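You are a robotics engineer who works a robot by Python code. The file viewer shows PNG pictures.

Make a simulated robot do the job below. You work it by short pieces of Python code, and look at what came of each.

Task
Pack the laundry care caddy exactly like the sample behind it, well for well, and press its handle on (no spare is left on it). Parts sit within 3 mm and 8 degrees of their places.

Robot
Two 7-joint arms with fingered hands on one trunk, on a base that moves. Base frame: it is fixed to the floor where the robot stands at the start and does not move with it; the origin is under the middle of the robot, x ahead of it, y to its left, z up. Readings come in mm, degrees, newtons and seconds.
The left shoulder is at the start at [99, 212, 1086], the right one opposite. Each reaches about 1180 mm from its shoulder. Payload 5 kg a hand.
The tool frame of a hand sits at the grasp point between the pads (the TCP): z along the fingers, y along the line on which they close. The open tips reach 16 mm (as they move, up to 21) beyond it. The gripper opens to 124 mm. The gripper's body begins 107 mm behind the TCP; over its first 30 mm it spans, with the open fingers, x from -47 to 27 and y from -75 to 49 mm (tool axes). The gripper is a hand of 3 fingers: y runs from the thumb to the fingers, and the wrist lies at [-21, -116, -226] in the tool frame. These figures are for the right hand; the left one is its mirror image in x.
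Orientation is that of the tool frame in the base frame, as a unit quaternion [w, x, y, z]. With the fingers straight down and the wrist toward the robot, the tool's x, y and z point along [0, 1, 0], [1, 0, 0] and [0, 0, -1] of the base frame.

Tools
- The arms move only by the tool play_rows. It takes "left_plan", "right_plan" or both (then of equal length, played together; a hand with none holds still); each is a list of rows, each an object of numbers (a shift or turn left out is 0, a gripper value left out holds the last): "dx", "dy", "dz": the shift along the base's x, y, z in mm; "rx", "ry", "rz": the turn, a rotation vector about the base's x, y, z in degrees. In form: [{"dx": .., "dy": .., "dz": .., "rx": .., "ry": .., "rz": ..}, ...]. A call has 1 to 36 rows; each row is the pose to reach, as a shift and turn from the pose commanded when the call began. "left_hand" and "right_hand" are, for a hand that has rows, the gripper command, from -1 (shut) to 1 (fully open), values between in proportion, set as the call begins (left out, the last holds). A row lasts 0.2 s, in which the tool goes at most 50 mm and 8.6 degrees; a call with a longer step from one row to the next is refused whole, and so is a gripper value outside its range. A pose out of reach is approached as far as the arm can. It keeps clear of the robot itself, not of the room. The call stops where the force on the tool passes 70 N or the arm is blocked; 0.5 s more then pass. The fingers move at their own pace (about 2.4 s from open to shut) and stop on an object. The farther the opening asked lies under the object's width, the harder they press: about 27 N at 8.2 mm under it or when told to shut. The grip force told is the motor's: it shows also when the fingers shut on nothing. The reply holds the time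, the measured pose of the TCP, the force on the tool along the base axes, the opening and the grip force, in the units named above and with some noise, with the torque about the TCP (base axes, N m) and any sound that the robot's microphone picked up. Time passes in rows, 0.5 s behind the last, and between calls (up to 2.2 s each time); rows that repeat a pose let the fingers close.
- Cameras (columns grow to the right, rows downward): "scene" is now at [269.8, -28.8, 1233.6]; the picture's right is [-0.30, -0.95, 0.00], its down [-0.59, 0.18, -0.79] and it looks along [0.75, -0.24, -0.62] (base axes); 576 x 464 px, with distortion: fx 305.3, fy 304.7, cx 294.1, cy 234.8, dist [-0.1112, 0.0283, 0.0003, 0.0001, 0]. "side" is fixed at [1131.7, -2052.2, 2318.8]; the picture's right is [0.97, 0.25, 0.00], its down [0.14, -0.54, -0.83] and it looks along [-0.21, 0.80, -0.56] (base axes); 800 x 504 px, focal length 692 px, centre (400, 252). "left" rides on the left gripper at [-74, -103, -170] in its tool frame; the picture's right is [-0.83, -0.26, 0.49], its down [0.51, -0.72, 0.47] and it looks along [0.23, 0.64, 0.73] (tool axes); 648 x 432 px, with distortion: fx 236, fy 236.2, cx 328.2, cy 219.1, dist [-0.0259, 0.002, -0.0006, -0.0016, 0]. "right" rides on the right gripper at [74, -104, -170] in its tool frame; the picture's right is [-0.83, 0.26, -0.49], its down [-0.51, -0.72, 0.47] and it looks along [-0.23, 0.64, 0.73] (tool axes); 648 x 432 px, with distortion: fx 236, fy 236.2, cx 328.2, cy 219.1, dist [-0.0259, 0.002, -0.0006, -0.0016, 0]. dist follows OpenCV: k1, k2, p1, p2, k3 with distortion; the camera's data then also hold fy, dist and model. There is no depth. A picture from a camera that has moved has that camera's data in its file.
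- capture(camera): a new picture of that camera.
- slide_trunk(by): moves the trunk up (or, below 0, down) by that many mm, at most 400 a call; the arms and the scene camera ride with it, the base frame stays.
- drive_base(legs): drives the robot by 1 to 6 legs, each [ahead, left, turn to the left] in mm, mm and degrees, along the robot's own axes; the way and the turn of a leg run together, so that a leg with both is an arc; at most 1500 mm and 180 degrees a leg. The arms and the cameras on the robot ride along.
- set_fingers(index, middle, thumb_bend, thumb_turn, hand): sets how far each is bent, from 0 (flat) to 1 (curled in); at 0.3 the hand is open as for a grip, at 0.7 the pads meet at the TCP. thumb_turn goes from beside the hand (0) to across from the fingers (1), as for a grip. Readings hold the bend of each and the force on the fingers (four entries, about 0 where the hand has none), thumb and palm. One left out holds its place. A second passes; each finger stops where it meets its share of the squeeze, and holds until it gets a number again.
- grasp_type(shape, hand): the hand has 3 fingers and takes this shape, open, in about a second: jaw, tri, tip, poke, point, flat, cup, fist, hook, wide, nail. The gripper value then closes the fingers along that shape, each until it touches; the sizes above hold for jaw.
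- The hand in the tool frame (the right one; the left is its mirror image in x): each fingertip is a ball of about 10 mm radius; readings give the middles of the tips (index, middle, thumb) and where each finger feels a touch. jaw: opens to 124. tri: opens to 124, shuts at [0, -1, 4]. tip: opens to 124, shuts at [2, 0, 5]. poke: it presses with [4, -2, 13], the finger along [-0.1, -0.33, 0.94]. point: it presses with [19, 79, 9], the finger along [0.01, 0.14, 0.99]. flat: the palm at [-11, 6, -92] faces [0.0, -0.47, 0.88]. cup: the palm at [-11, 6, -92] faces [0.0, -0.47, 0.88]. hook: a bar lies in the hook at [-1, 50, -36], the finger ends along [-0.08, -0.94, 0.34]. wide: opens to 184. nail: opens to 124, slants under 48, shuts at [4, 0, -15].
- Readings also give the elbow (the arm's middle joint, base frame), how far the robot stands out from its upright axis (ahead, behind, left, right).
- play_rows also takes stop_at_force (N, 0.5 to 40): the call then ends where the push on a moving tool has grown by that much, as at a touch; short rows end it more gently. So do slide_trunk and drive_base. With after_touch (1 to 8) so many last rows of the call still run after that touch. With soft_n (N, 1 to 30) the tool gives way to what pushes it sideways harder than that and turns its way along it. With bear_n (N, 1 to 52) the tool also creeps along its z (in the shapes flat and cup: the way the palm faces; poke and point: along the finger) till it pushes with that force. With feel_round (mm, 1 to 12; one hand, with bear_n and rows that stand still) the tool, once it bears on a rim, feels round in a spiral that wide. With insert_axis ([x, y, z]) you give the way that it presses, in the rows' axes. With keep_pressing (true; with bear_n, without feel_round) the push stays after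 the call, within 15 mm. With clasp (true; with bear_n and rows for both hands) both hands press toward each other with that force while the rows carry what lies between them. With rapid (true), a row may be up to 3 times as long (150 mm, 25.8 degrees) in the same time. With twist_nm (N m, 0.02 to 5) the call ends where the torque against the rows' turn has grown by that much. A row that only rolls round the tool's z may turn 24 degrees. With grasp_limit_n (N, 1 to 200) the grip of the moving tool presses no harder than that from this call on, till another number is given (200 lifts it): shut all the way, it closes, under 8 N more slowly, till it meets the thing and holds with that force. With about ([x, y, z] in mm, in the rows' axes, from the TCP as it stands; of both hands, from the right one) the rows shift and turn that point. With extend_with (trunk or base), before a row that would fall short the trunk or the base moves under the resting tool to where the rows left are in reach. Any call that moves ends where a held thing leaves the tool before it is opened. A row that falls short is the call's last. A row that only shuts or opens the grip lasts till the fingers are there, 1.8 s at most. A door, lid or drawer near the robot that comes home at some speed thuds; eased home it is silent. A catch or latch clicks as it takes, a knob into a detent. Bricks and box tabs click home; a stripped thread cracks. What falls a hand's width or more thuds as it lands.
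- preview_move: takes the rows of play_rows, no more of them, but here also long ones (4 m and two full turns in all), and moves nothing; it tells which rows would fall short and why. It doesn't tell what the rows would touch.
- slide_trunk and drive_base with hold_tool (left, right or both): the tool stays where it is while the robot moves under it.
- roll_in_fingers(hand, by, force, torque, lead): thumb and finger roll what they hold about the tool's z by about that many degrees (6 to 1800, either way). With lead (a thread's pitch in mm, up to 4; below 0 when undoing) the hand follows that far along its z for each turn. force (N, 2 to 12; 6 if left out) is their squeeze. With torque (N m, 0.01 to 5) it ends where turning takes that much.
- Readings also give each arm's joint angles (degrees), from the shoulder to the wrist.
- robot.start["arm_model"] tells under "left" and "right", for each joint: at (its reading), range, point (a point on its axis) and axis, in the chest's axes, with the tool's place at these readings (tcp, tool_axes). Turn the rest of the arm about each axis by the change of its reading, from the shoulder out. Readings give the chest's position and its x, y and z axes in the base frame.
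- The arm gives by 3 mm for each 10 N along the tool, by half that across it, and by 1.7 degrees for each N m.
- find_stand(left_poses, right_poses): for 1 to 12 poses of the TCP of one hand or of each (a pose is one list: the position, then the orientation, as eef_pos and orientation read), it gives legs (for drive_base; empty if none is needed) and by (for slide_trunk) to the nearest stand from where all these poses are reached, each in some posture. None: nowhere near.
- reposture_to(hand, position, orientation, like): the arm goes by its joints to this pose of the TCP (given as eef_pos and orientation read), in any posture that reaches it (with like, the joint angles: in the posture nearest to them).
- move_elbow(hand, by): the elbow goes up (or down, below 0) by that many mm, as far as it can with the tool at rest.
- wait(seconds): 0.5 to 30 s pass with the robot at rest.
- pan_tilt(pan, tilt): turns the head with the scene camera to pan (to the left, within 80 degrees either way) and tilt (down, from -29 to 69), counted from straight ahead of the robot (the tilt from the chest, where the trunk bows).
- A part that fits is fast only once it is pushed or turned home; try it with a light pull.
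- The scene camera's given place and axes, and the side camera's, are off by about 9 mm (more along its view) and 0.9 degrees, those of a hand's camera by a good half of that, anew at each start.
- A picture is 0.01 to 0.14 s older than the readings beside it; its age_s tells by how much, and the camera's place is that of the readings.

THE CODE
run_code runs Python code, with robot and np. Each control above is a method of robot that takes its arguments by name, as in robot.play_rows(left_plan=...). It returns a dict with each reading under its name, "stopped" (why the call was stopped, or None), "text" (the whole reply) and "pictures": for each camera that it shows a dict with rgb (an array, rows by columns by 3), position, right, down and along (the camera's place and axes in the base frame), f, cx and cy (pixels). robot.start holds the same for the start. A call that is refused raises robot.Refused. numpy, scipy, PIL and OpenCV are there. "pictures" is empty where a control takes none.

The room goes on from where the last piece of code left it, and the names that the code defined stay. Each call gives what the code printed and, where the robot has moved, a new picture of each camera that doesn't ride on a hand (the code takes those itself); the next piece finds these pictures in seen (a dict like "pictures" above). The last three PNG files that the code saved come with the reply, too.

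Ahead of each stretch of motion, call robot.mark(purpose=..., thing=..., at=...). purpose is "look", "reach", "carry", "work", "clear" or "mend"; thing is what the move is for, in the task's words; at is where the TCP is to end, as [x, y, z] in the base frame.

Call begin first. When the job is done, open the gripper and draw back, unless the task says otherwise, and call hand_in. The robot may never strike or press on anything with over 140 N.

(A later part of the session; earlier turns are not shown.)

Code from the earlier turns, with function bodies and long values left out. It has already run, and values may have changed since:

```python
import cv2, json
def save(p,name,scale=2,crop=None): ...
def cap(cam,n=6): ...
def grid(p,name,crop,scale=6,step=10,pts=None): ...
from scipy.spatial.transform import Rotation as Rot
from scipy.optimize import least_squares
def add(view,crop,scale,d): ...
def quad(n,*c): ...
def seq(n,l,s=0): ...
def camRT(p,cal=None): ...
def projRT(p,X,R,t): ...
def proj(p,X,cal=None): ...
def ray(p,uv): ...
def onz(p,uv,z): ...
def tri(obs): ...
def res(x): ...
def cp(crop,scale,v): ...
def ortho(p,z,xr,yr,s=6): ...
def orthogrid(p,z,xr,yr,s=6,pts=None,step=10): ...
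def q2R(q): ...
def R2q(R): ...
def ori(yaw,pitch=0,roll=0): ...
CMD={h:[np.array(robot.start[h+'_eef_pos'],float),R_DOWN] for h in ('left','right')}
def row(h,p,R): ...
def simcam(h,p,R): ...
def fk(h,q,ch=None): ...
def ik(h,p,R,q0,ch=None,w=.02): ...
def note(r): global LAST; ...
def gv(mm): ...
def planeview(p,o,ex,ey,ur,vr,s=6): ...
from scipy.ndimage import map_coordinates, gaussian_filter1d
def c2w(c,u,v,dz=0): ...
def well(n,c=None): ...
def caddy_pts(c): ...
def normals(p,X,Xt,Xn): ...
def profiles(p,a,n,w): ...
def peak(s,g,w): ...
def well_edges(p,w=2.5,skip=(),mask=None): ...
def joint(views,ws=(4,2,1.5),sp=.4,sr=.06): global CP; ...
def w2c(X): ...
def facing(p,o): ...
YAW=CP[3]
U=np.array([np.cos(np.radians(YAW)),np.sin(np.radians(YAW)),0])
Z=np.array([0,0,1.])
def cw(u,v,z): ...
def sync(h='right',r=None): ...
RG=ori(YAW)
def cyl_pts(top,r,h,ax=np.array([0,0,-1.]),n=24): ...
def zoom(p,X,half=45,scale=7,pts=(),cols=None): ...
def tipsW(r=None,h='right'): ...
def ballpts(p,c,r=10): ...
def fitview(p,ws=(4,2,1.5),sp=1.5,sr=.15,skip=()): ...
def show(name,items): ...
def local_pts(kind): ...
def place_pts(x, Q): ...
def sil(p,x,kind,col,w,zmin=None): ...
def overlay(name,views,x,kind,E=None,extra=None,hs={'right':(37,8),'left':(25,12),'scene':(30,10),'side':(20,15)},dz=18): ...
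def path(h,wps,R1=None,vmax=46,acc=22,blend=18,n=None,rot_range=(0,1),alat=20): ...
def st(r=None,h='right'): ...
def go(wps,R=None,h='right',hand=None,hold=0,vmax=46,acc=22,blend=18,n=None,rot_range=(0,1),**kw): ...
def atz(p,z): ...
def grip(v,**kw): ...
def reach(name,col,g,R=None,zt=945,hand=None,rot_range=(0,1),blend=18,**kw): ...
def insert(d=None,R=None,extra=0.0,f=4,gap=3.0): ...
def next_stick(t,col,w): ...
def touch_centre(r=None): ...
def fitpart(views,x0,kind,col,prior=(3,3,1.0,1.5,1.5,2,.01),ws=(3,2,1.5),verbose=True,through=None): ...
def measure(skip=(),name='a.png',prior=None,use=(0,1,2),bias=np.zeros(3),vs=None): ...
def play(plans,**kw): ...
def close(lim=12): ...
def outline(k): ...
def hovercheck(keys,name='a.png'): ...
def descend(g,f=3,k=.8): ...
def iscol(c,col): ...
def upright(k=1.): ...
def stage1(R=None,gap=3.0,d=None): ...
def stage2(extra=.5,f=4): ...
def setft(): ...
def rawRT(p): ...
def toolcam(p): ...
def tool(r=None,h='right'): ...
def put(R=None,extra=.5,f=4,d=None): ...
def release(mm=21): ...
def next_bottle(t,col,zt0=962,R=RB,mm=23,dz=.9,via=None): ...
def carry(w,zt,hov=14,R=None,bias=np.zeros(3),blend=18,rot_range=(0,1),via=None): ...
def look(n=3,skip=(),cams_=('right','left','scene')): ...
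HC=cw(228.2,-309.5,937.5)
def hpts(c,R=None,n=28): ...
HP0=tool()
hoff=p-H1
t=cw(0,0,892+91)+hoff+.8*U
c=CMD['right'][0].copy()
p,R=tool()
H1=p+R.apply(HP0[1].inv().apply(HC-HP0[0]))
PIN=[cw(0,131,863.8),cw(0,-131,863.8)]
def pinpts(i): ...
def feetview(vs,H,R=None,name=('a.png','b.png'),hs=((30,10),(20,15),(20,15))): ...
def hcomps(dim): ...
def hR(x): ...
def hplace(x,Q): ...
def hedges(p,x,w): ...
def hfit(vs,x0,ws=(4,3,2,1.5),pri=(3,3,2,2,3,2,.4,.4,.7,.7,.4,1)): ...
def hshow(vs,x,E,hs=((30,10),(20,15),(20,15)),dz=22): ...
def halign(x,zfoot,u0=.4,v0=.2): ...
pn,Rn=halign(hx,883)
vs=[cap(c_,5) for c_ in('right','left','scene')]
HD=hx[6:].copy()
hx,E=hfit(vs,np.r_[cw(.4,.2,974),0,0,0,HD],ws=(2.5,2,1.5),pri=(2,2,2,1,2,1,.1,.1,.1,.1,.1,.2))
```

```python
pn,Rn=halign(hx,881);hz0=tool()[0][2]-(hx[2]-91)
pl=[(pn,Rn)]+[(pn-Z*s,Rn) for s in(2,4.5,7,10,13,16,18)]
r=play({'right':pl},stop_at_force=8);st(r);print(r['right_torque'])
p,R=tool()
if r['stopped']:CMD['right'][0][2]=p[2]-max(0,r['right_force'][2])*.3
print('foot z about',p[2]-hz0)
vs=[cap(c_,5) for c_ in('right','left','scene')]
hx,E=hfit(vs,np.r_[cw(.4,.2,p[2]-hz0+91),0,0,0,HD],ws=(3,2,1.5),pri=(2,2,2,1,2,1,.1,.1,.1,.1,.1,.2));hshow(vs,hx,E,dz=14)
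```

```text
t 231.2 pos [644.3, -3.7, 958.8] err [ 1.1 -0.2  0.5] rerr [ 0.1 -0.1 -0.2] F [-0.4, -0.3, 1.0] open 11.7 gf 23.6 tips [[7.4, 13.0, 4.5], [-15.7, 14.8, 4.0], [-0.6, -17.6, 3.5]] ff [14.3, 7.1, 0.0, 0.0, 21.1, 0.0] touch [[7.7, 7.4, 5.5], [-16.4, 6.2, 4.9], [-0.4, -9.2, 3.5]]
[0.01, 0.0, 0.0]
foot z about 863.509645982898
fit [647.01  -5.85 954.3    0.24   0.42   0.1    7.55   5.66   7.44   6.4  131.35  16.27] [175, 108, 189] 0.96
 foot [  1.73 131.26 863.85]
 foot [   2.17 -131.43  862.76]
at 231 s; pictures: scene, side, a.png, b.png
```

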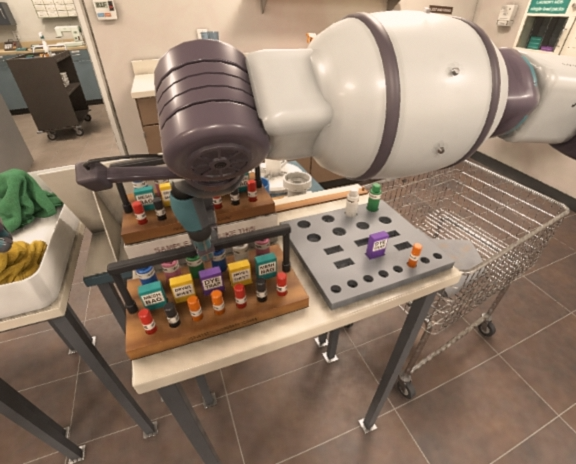

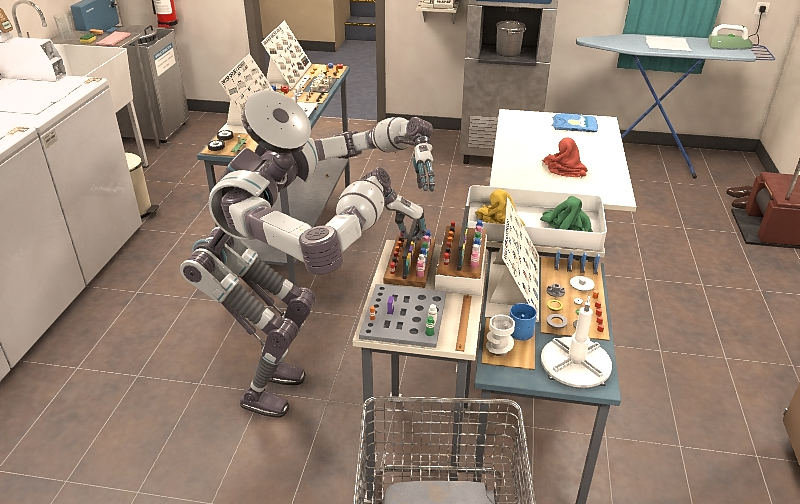

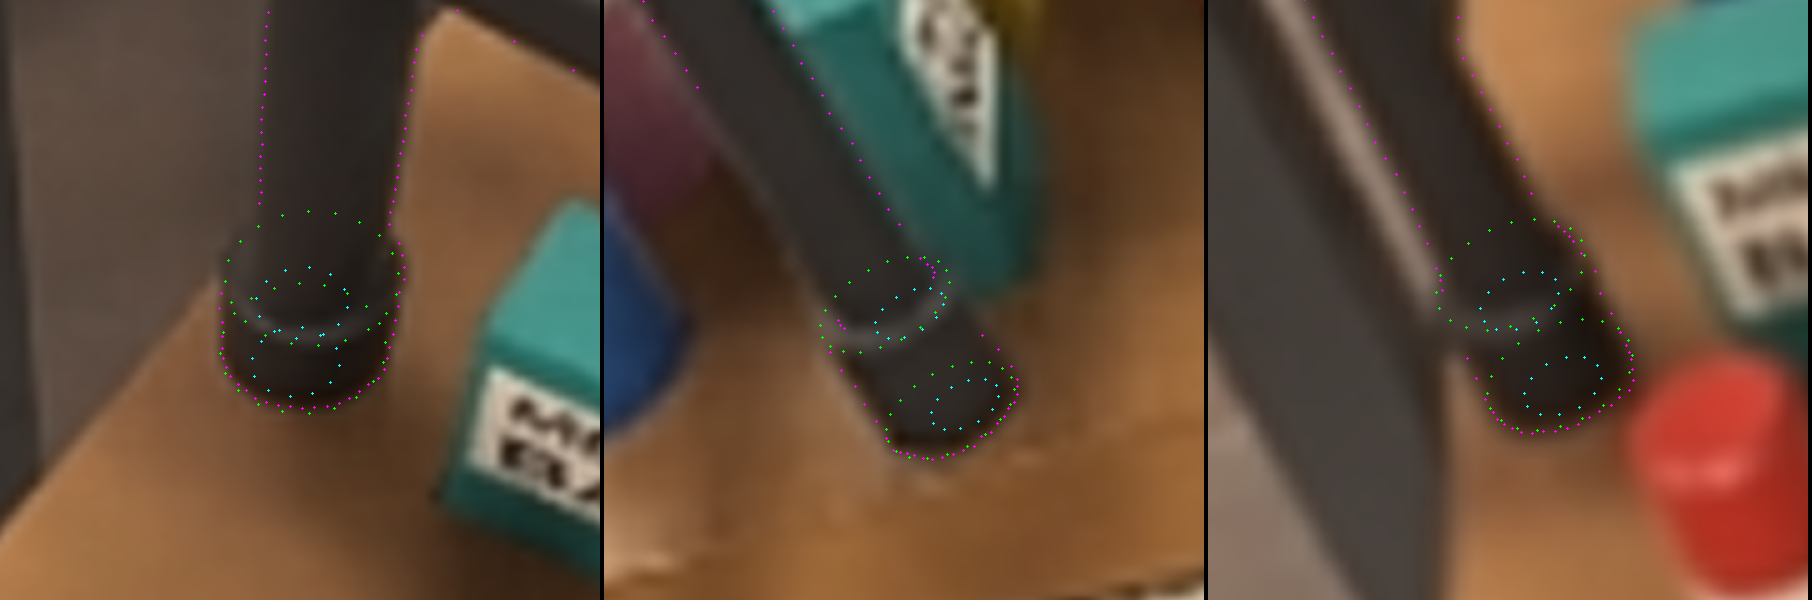

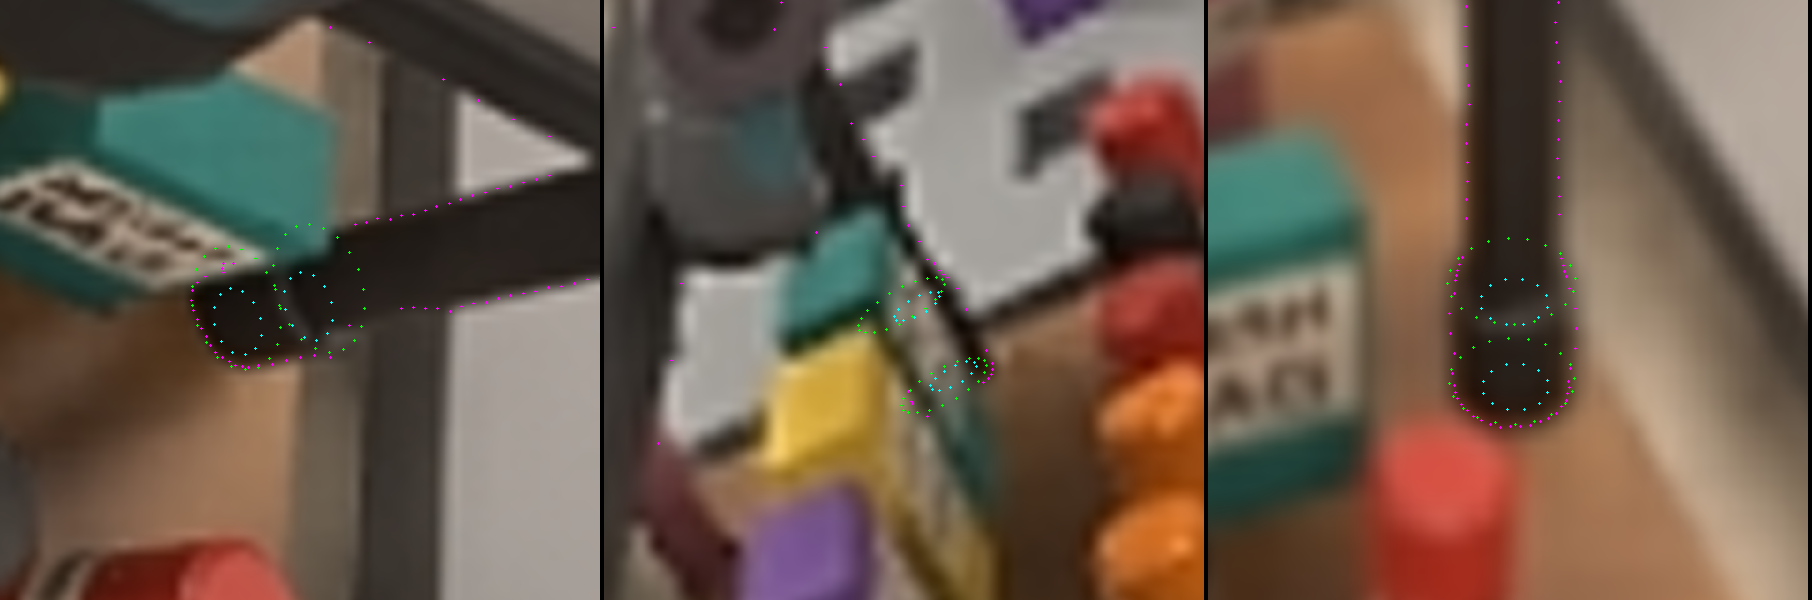

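```python
c=CMD['right'][0].copy()
robot.mark(purpose='work',thing='handle',at=(c-1.3*U-1*Z).tolist())
pl=[(c-1.3*U,CMD['right'][1])]*7
r=play({'right':pl},bear_n=22);print(r['text'])
print(tool()[0])
```

```text
t: 232.7
left_eef_pos: [618.9, 308.9, 993.4]
left_orientation: [0.211, 0.952, 0.215, 0.049]
left_force: [-0.2, -0.5, 0.1]
left_mean force: [0.15, 0.05, 0.11]
left_torque: [-0.01, -0.01, 0.02]
left_opening: 123.9
left_gripper_force: 0.1
left_shape: jaw
left_bend: [0.3, 0.3, 0.3, 0.97]
left_finger forces: [0.0, 0.0, 0.1, 0.1, 0.0, 0.0]
left_fingertips: [[-8.1, 71.8, 3.2], [16.7, 72.0, 5.3], [1.0, -72.1, 2.9]]
left_joint angles: [55.1, 69.4, -1.1, 117.0, 115.8, -64.2, -35.9]
left_elbow: [187.7, 659.2, 957.3]
right_eef_pos: [642.9, -3.0, 957.9]
right_orientation: [0.006, 0.684, 0.73, 0.022]
right_force: [3.3, -1.1, 20.0]
right_mean force: [3.3, -1.42, 18.91]
right_torque: [0.0, 0.0, 0.03]
right_opening: 12.1
right_gripper_force: 24.1
right_shape: jaw
right_bend: [0.68, 0.68, 0.65, 1.0]
right_finger forces: [18.5, 9.1, 0.1, 0.1, 24.1, 0.0]
right_fingertips: [[7.4, 13.0, 4.5], [-15.7, 14.8, 4.0], [-1.0, -15.6, 2.8]]
right_touch: [[8.1, 7.3, 4.9], [-16.5, 8.2, 4.6], [-0.6, -8.9, 2.4]]
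right_joint angles: [135.7, 38.1, -91.2, 128.3, 60.7, -86.0, 88.5]
right_elbow: [488.8, -477.7, 1180.4]
right joints allow a turn about the tool's z of: [90.0, -250.0]
trunk travel left (down, up): [-296.0, 268.0]
robot x, y, heading: [-2.8, 3.9, 0.2]
stands out: [709.0, 295.0, 751.0, 554.0]
chest position: [76.1, -0.5, 1117.8]
chest axes: [[0.8181, 0.0001, -0.5751], [0.0, 1.0, 0.0002], [0.5751, -0.0002, 0.8181]]
head pan, tilt: [-17.4, 38.0]
heard: snap
[644.04  -3.09 957.45]
at 233 s; pictures: scene, side
```

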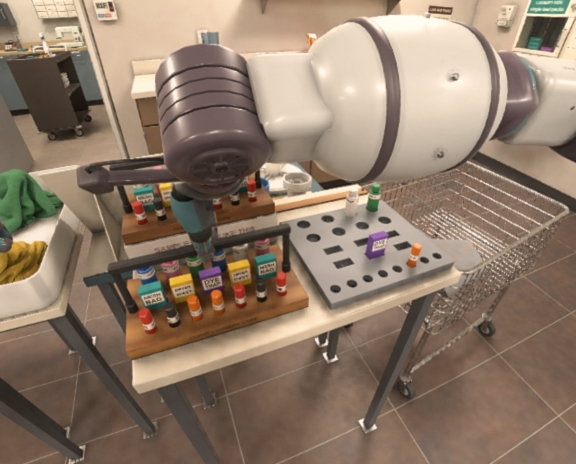

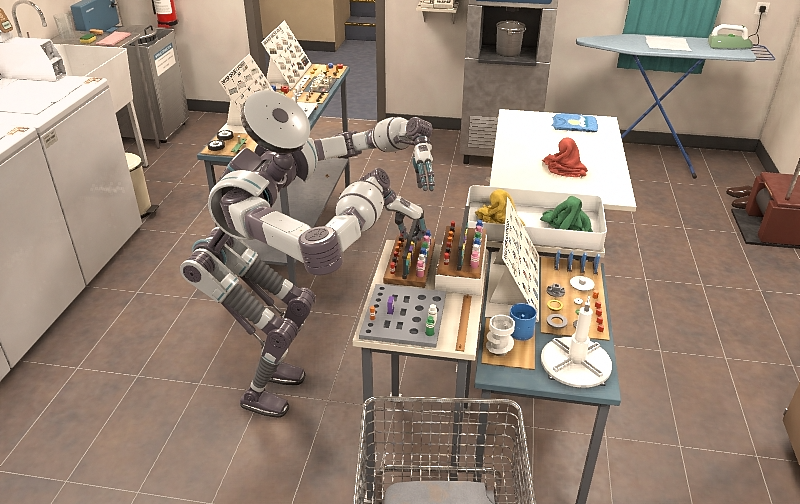

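```python
p0=tool()[0];CMD['right'][0]=p0.copy()
robot.mark(purpose='work',thing='handle',at=(p0+1*Z).tolist())
pl=[(p0+Z*s,CMD['right'][1]) for s in(1,2,2.8,2.8,2.8)]
r=play({'right':pl},stop_at_force=7);st(r);print(r.get('right_mean force'),r['right_torque'],tool()[0]-p0)
vs=[cap(c_,5) for c_ in('right','left','scene')]
hx,E=hfit(vs,np.r_[cw(.4,.2,954.5),0,0,0,HD],ws=(3,2,1.5),pri=(2,2,2,1,2,1,.1,.1,.1,.1,.1,.2));hshow(vs,hx,E,dz=14)
```

```text
t 233.9 pos [642.9, -3.1, 958.0] err [-1.1 -0.  -2.2] rerr [ 0.1 -0.5 -0.3] F [3.1, -0.9, 16.2] open 12.1 gf 23.8 tips [[7.4, 13.0, 4.5], [-15.7, 14.8, 4.0], [-1.0, -15.6, 2.8]] ff [18.1, 8.7, 0.0, 0.0, 23.4, 0.0] touch [[7.7, 7.7, 4.7], [-16.0, 7.1, 4.2], [-0.1, -7.7, 2.9]]
[3.53, -0.68, 16.22] [0.0, 0.03, -0.01] [ 0.01 -0.12  0.18]
fit [645.63  -6.62 955.36   0.55   0.47   0.36   7.55   5.63   7.46   6.41 131.2   16.3 ] [179, 106, 195] 0.95
 foot [ -0.38 130.96 865.63]
 foot [   1.24 -131.42  863.1 ]
at 234 s; pictures: scene, side, a.png, b.png
```

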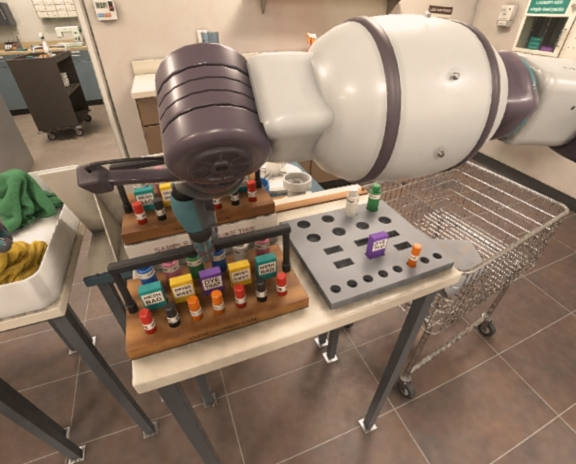

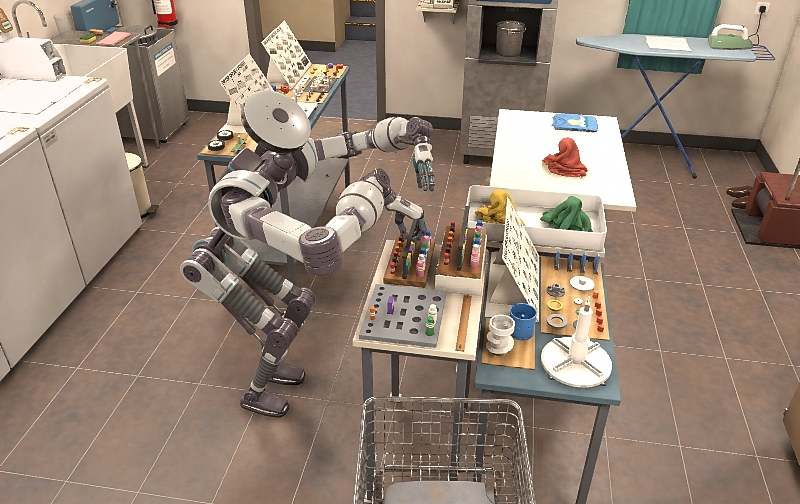

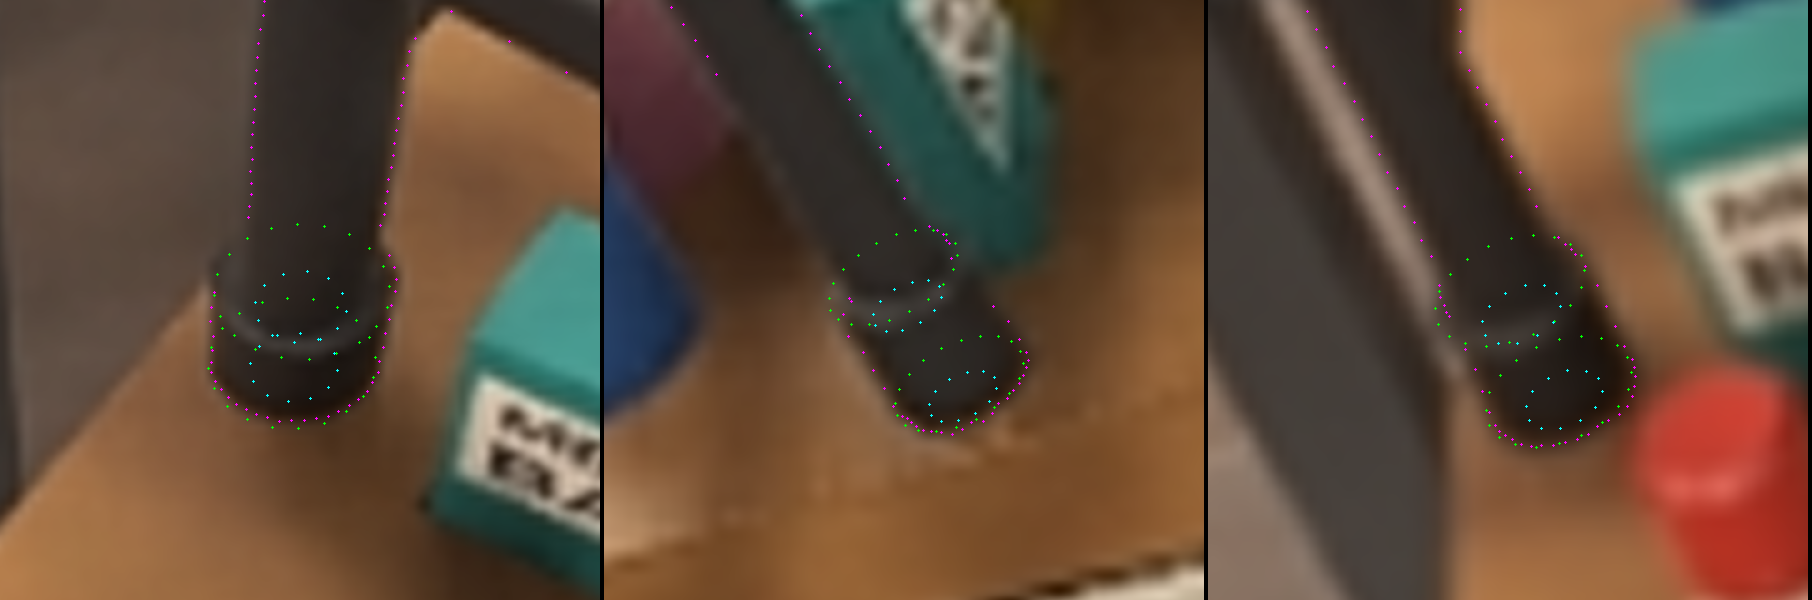

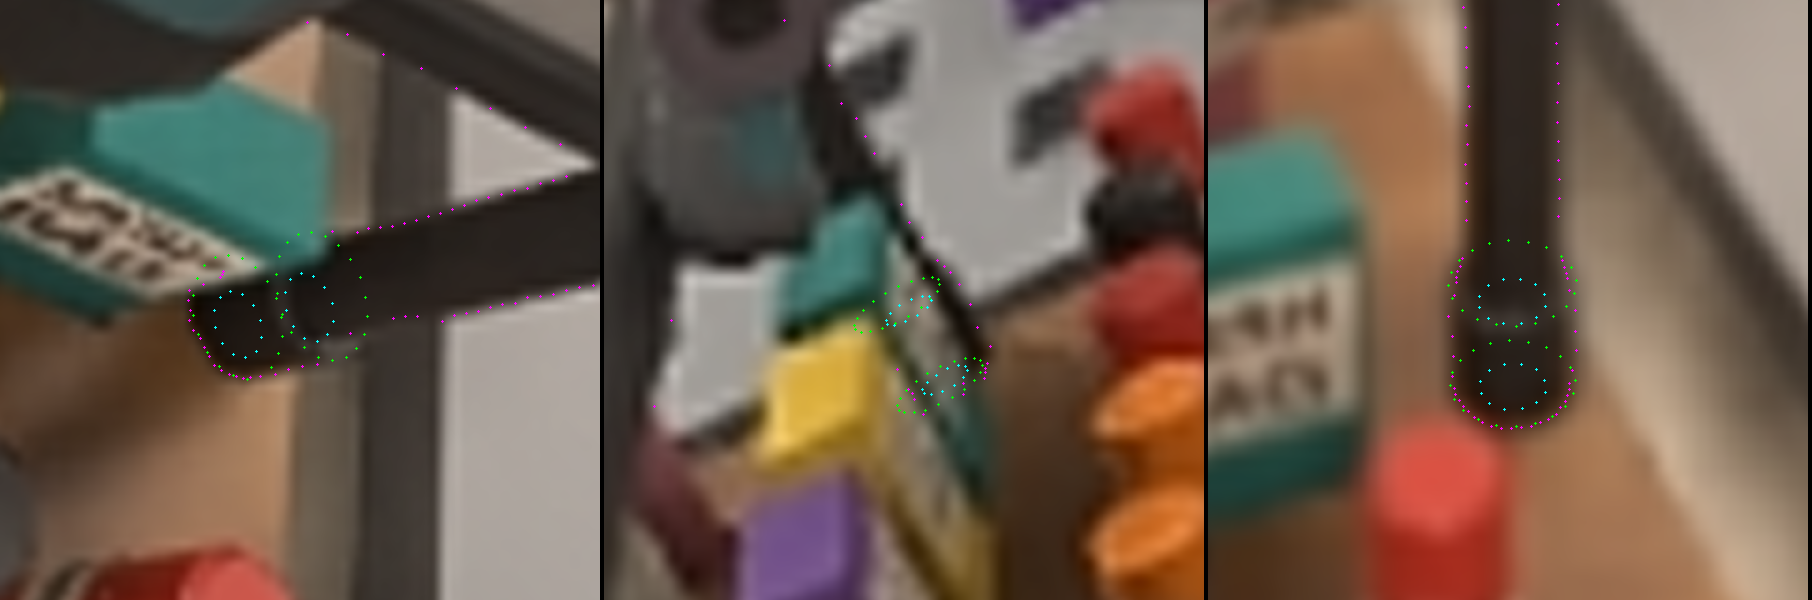

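```python
c=CMD['right'][0].copy()
pl=[(c+Z*s,CMD['right'][1]) for s in(2,4,6,7.5,9,9,9)]
r=play({'right':pl},stop_at_force=22);st(r);print(r.get('right_mean force'),r['right_torque'],tool()[0]-p0)
vs=[cap(c_,5) for c_ in('right','left','scene')]
hx,E=hfit(vs,np.r_[cw(.4,.2,954.5),0,0,0,HD],ws=(3,2,1.5),pri=(2,2,2,1,2,1,.1,.1,.1,.1,.1,.2));hshow(vs,hx,E,dz=14)
```

```text
t 235.5 pos [643.9, -3.8, 959.2] err [ -0.1  -0.7 -10. ] rerr [ 0.1 -0.3 -0.4] F [2.5, 0.2, -0.6] open 11.7 gf 24.0 tips [[7.4, 13.0, 4.5], [-15.3, 14.5, 4.5], [0.4, -15.8, 3.6]] ff [15.9, 7.2, 0.0, 0.1, 20.6, 0.0] touch [[8.3, 7.1, 4.8], [-16.1, 8.0, 3.7], [0.4, -9.2, 2.7]]
[4.31, -0.37, -0.08] [-0.02, -0.05, 0.0] [ 0.12 -0.37  1.99]
fit [646.02  -6.3  955.31   0.32   0.49   0.22   7.57   5.63   7.45   6.41 131.23  16.29] [178, 109, 189] 1.0
 foot [  0.31 130.91 865.05]
 foot [   1.3  -131.53  863.58]
at 236 s; pictures: scene, side, a.png, b.png
```

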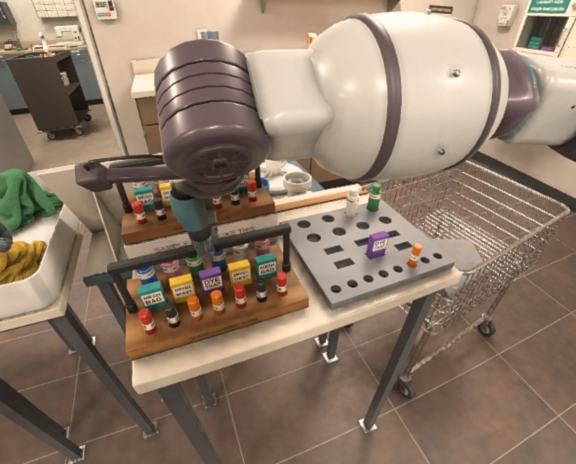

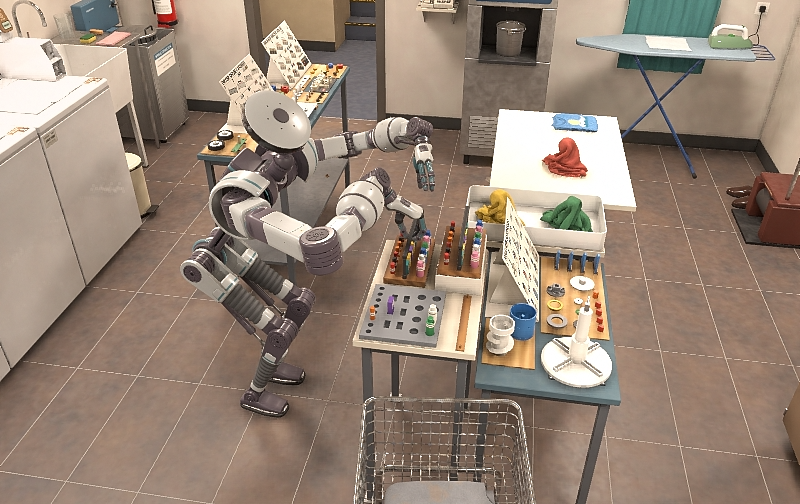

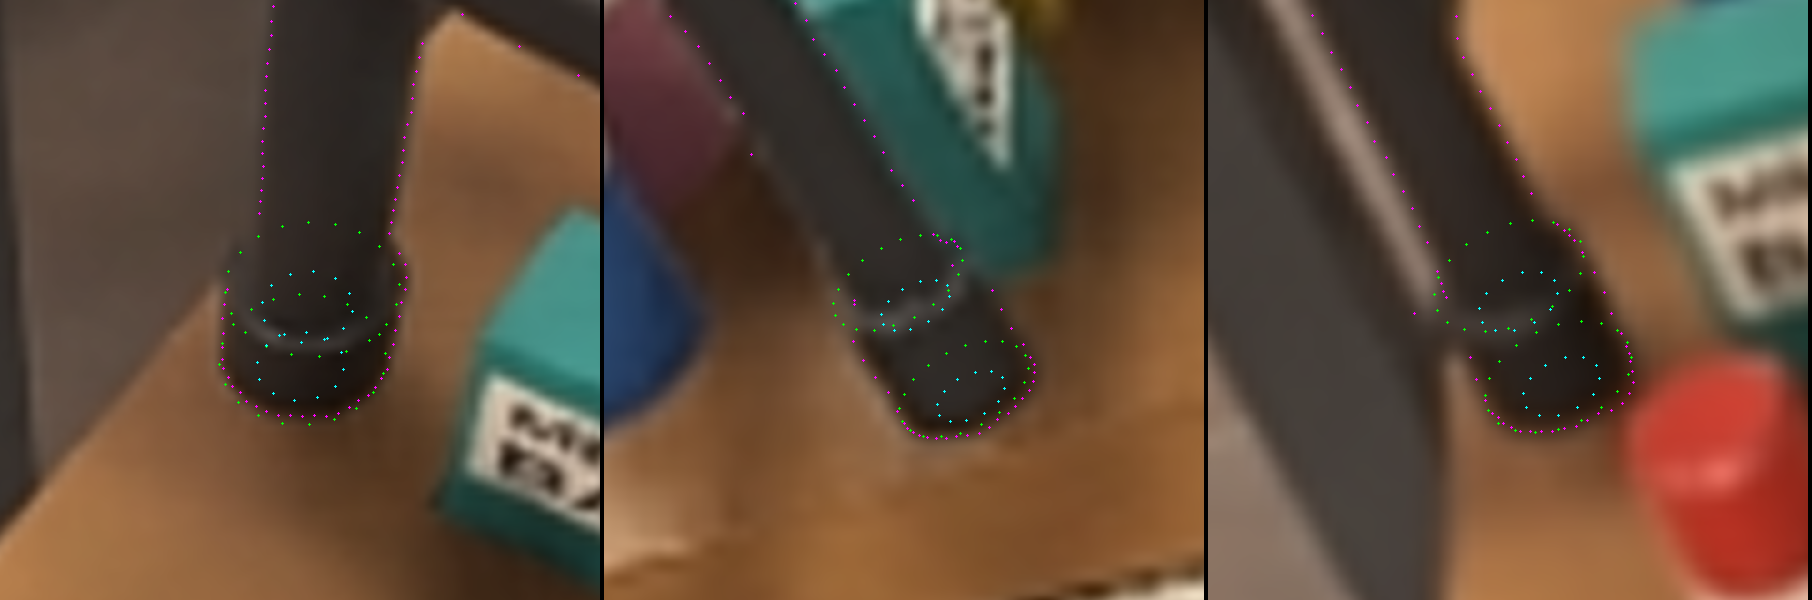

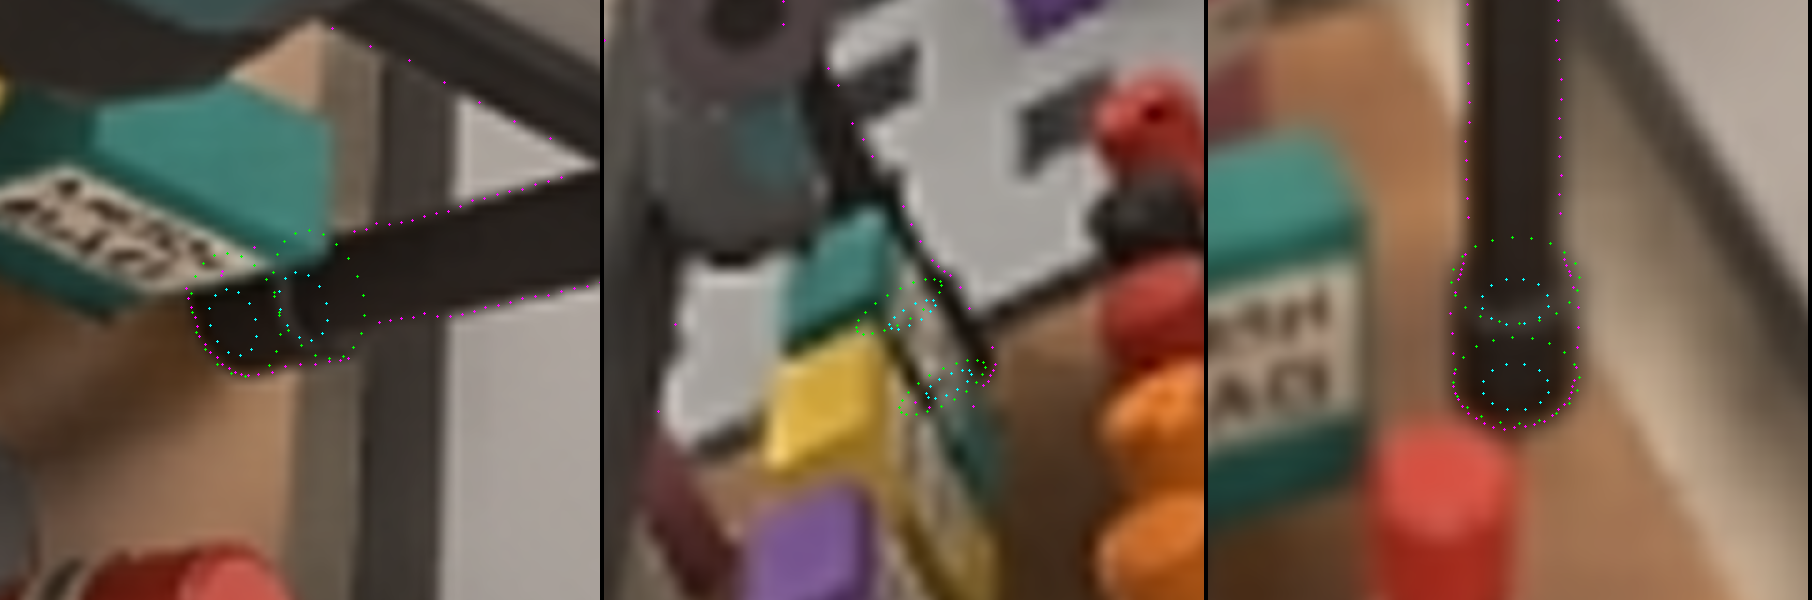

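```python
c=CMD['right'][0].copy();p1=tool()[0]
pl=[(c+Z*s,CMD['right'][1]) for s in(1.5,3,3.6,3.6,3.6)]
r=play({'right':pl},stop_at_force=7);st(r);print(r.get('right_mean force'),r['right_torque'],tool()[0]-p1)
vs=[cap(c_,5) for c_ in('right','left','scene')]
hx,E=hfit(vs,np.r_[cw(.4,.2,954.5),0,0,0,HD],ws=(3,2,1.5),pri=(2,2,2,1,2,1,.1,.1,.1,.1,.1,.2))
```

```text
STOPPED: stopped in row 5 (right hand): the force on the tool changed by as much as was asked; the commanded pose now lies on the row's line, as far along as the tool got
t 237.1 pos [643.9, -3.7, 959.4] err [ -0.1  -0.6 -13.4] rerr [ 0.1 -0.3 -0.2] F [2.1, -1.5, -3.5] open 11.2 gf 23.9 tips [[7.4, 13.0, 4.5], [-15.3, 14.5, 4.5], [0.4, -15.8, 3.6]] ff [15.2, 6.7, 0.0, 0.0, 19.9, 0.0] touch [[8.2, 7.9, 5.3], [-15.1, 7.9, 3.9], [0.5, -8.9, 3.3]]
[2.06, -0.35, -6.71] [0.0, -0.06, 0.0] [0.02 0.11 0.24]
fit [645.99  -6.23 955.28   0.3    0.52   0.2    7.56   5.62   7.44   6.41 131.23  16.27] [178, 108, 192] 0.99
 foot [  0.29 130.95 864.98]
 foot [   1.2 -131.5  863.6]
at 237 s; pictures: scene, side
```

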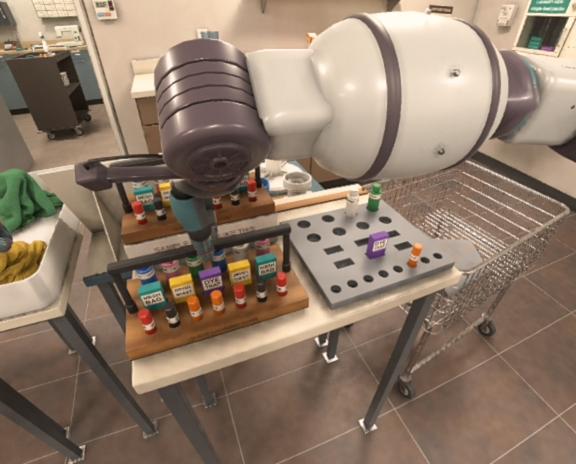

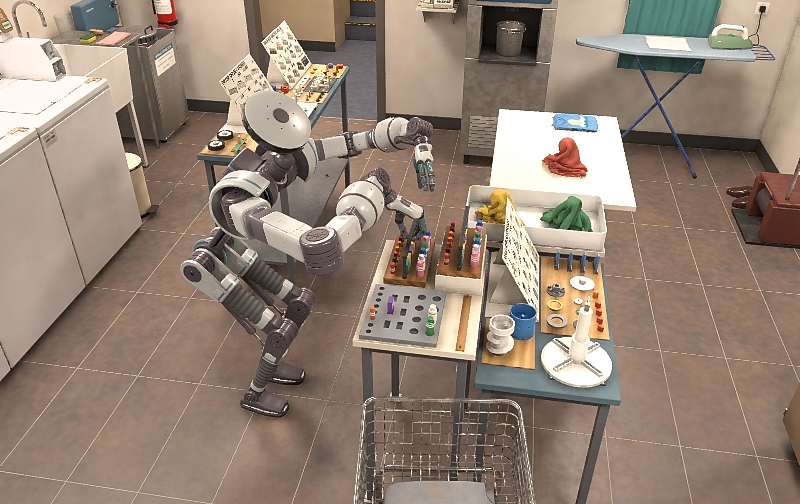

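```python
CMD['right'][0]=tool()[0]+1.5*Z;c=CMD['right'][0].copy()
robot.mark(purpose='clear',thing='handle',at=[600,-240,1030])
go([c-1.5*Z],hand=gv(34),hold=2,grasp_limit_n=200)
go([atz(c,1025),np.array([600,-240,1030.])],RG,hand=1,blend=30,hold=1)
FV=[cap(c_,8) for c_ in('right','left','scene','side')]
save(FV[2],'a.png',6,(95,125,335,365));save(FV[0],'b.png',4,(20,20,360,340));save(FV[1],'c.png',7,(290,120,470,280))
```

```text
t 238.2 pos [644.1, -2.7, 959.3] err [-0.1  0.6 -0.4] rerr [ 0.1 -0.1 -0.2] F [-0.2, 1.0, 0.0] open 26.2 gf 0.0 tips [[7.3, 22.7, 4.4], [-16.1, 22.9, 4.7], [-0.1, -23.6, 2.7]] ff [0.0, 0.1, 0.0, 0.0, 0.0, 0.1] touch None
t 240.6 pos [598.9, -239.5, 1028.4] err [-1.1  0.5 -1.6] rerr [ 0.2 -0.2 -0. ] F [-0.4, 0.4, -0.1] open 117.2 gf 0.0 tips [[9.2, 71.0, 3.7], [-15.6, 71.7, 3.7], [-0.4, -72.0, 1.7]] ff [0.0, 0.1, 0.0, 0.0, 0.1, 0.0] touch None
at 242 s; pictures: scene, side, a.png, b.png, c.png
```

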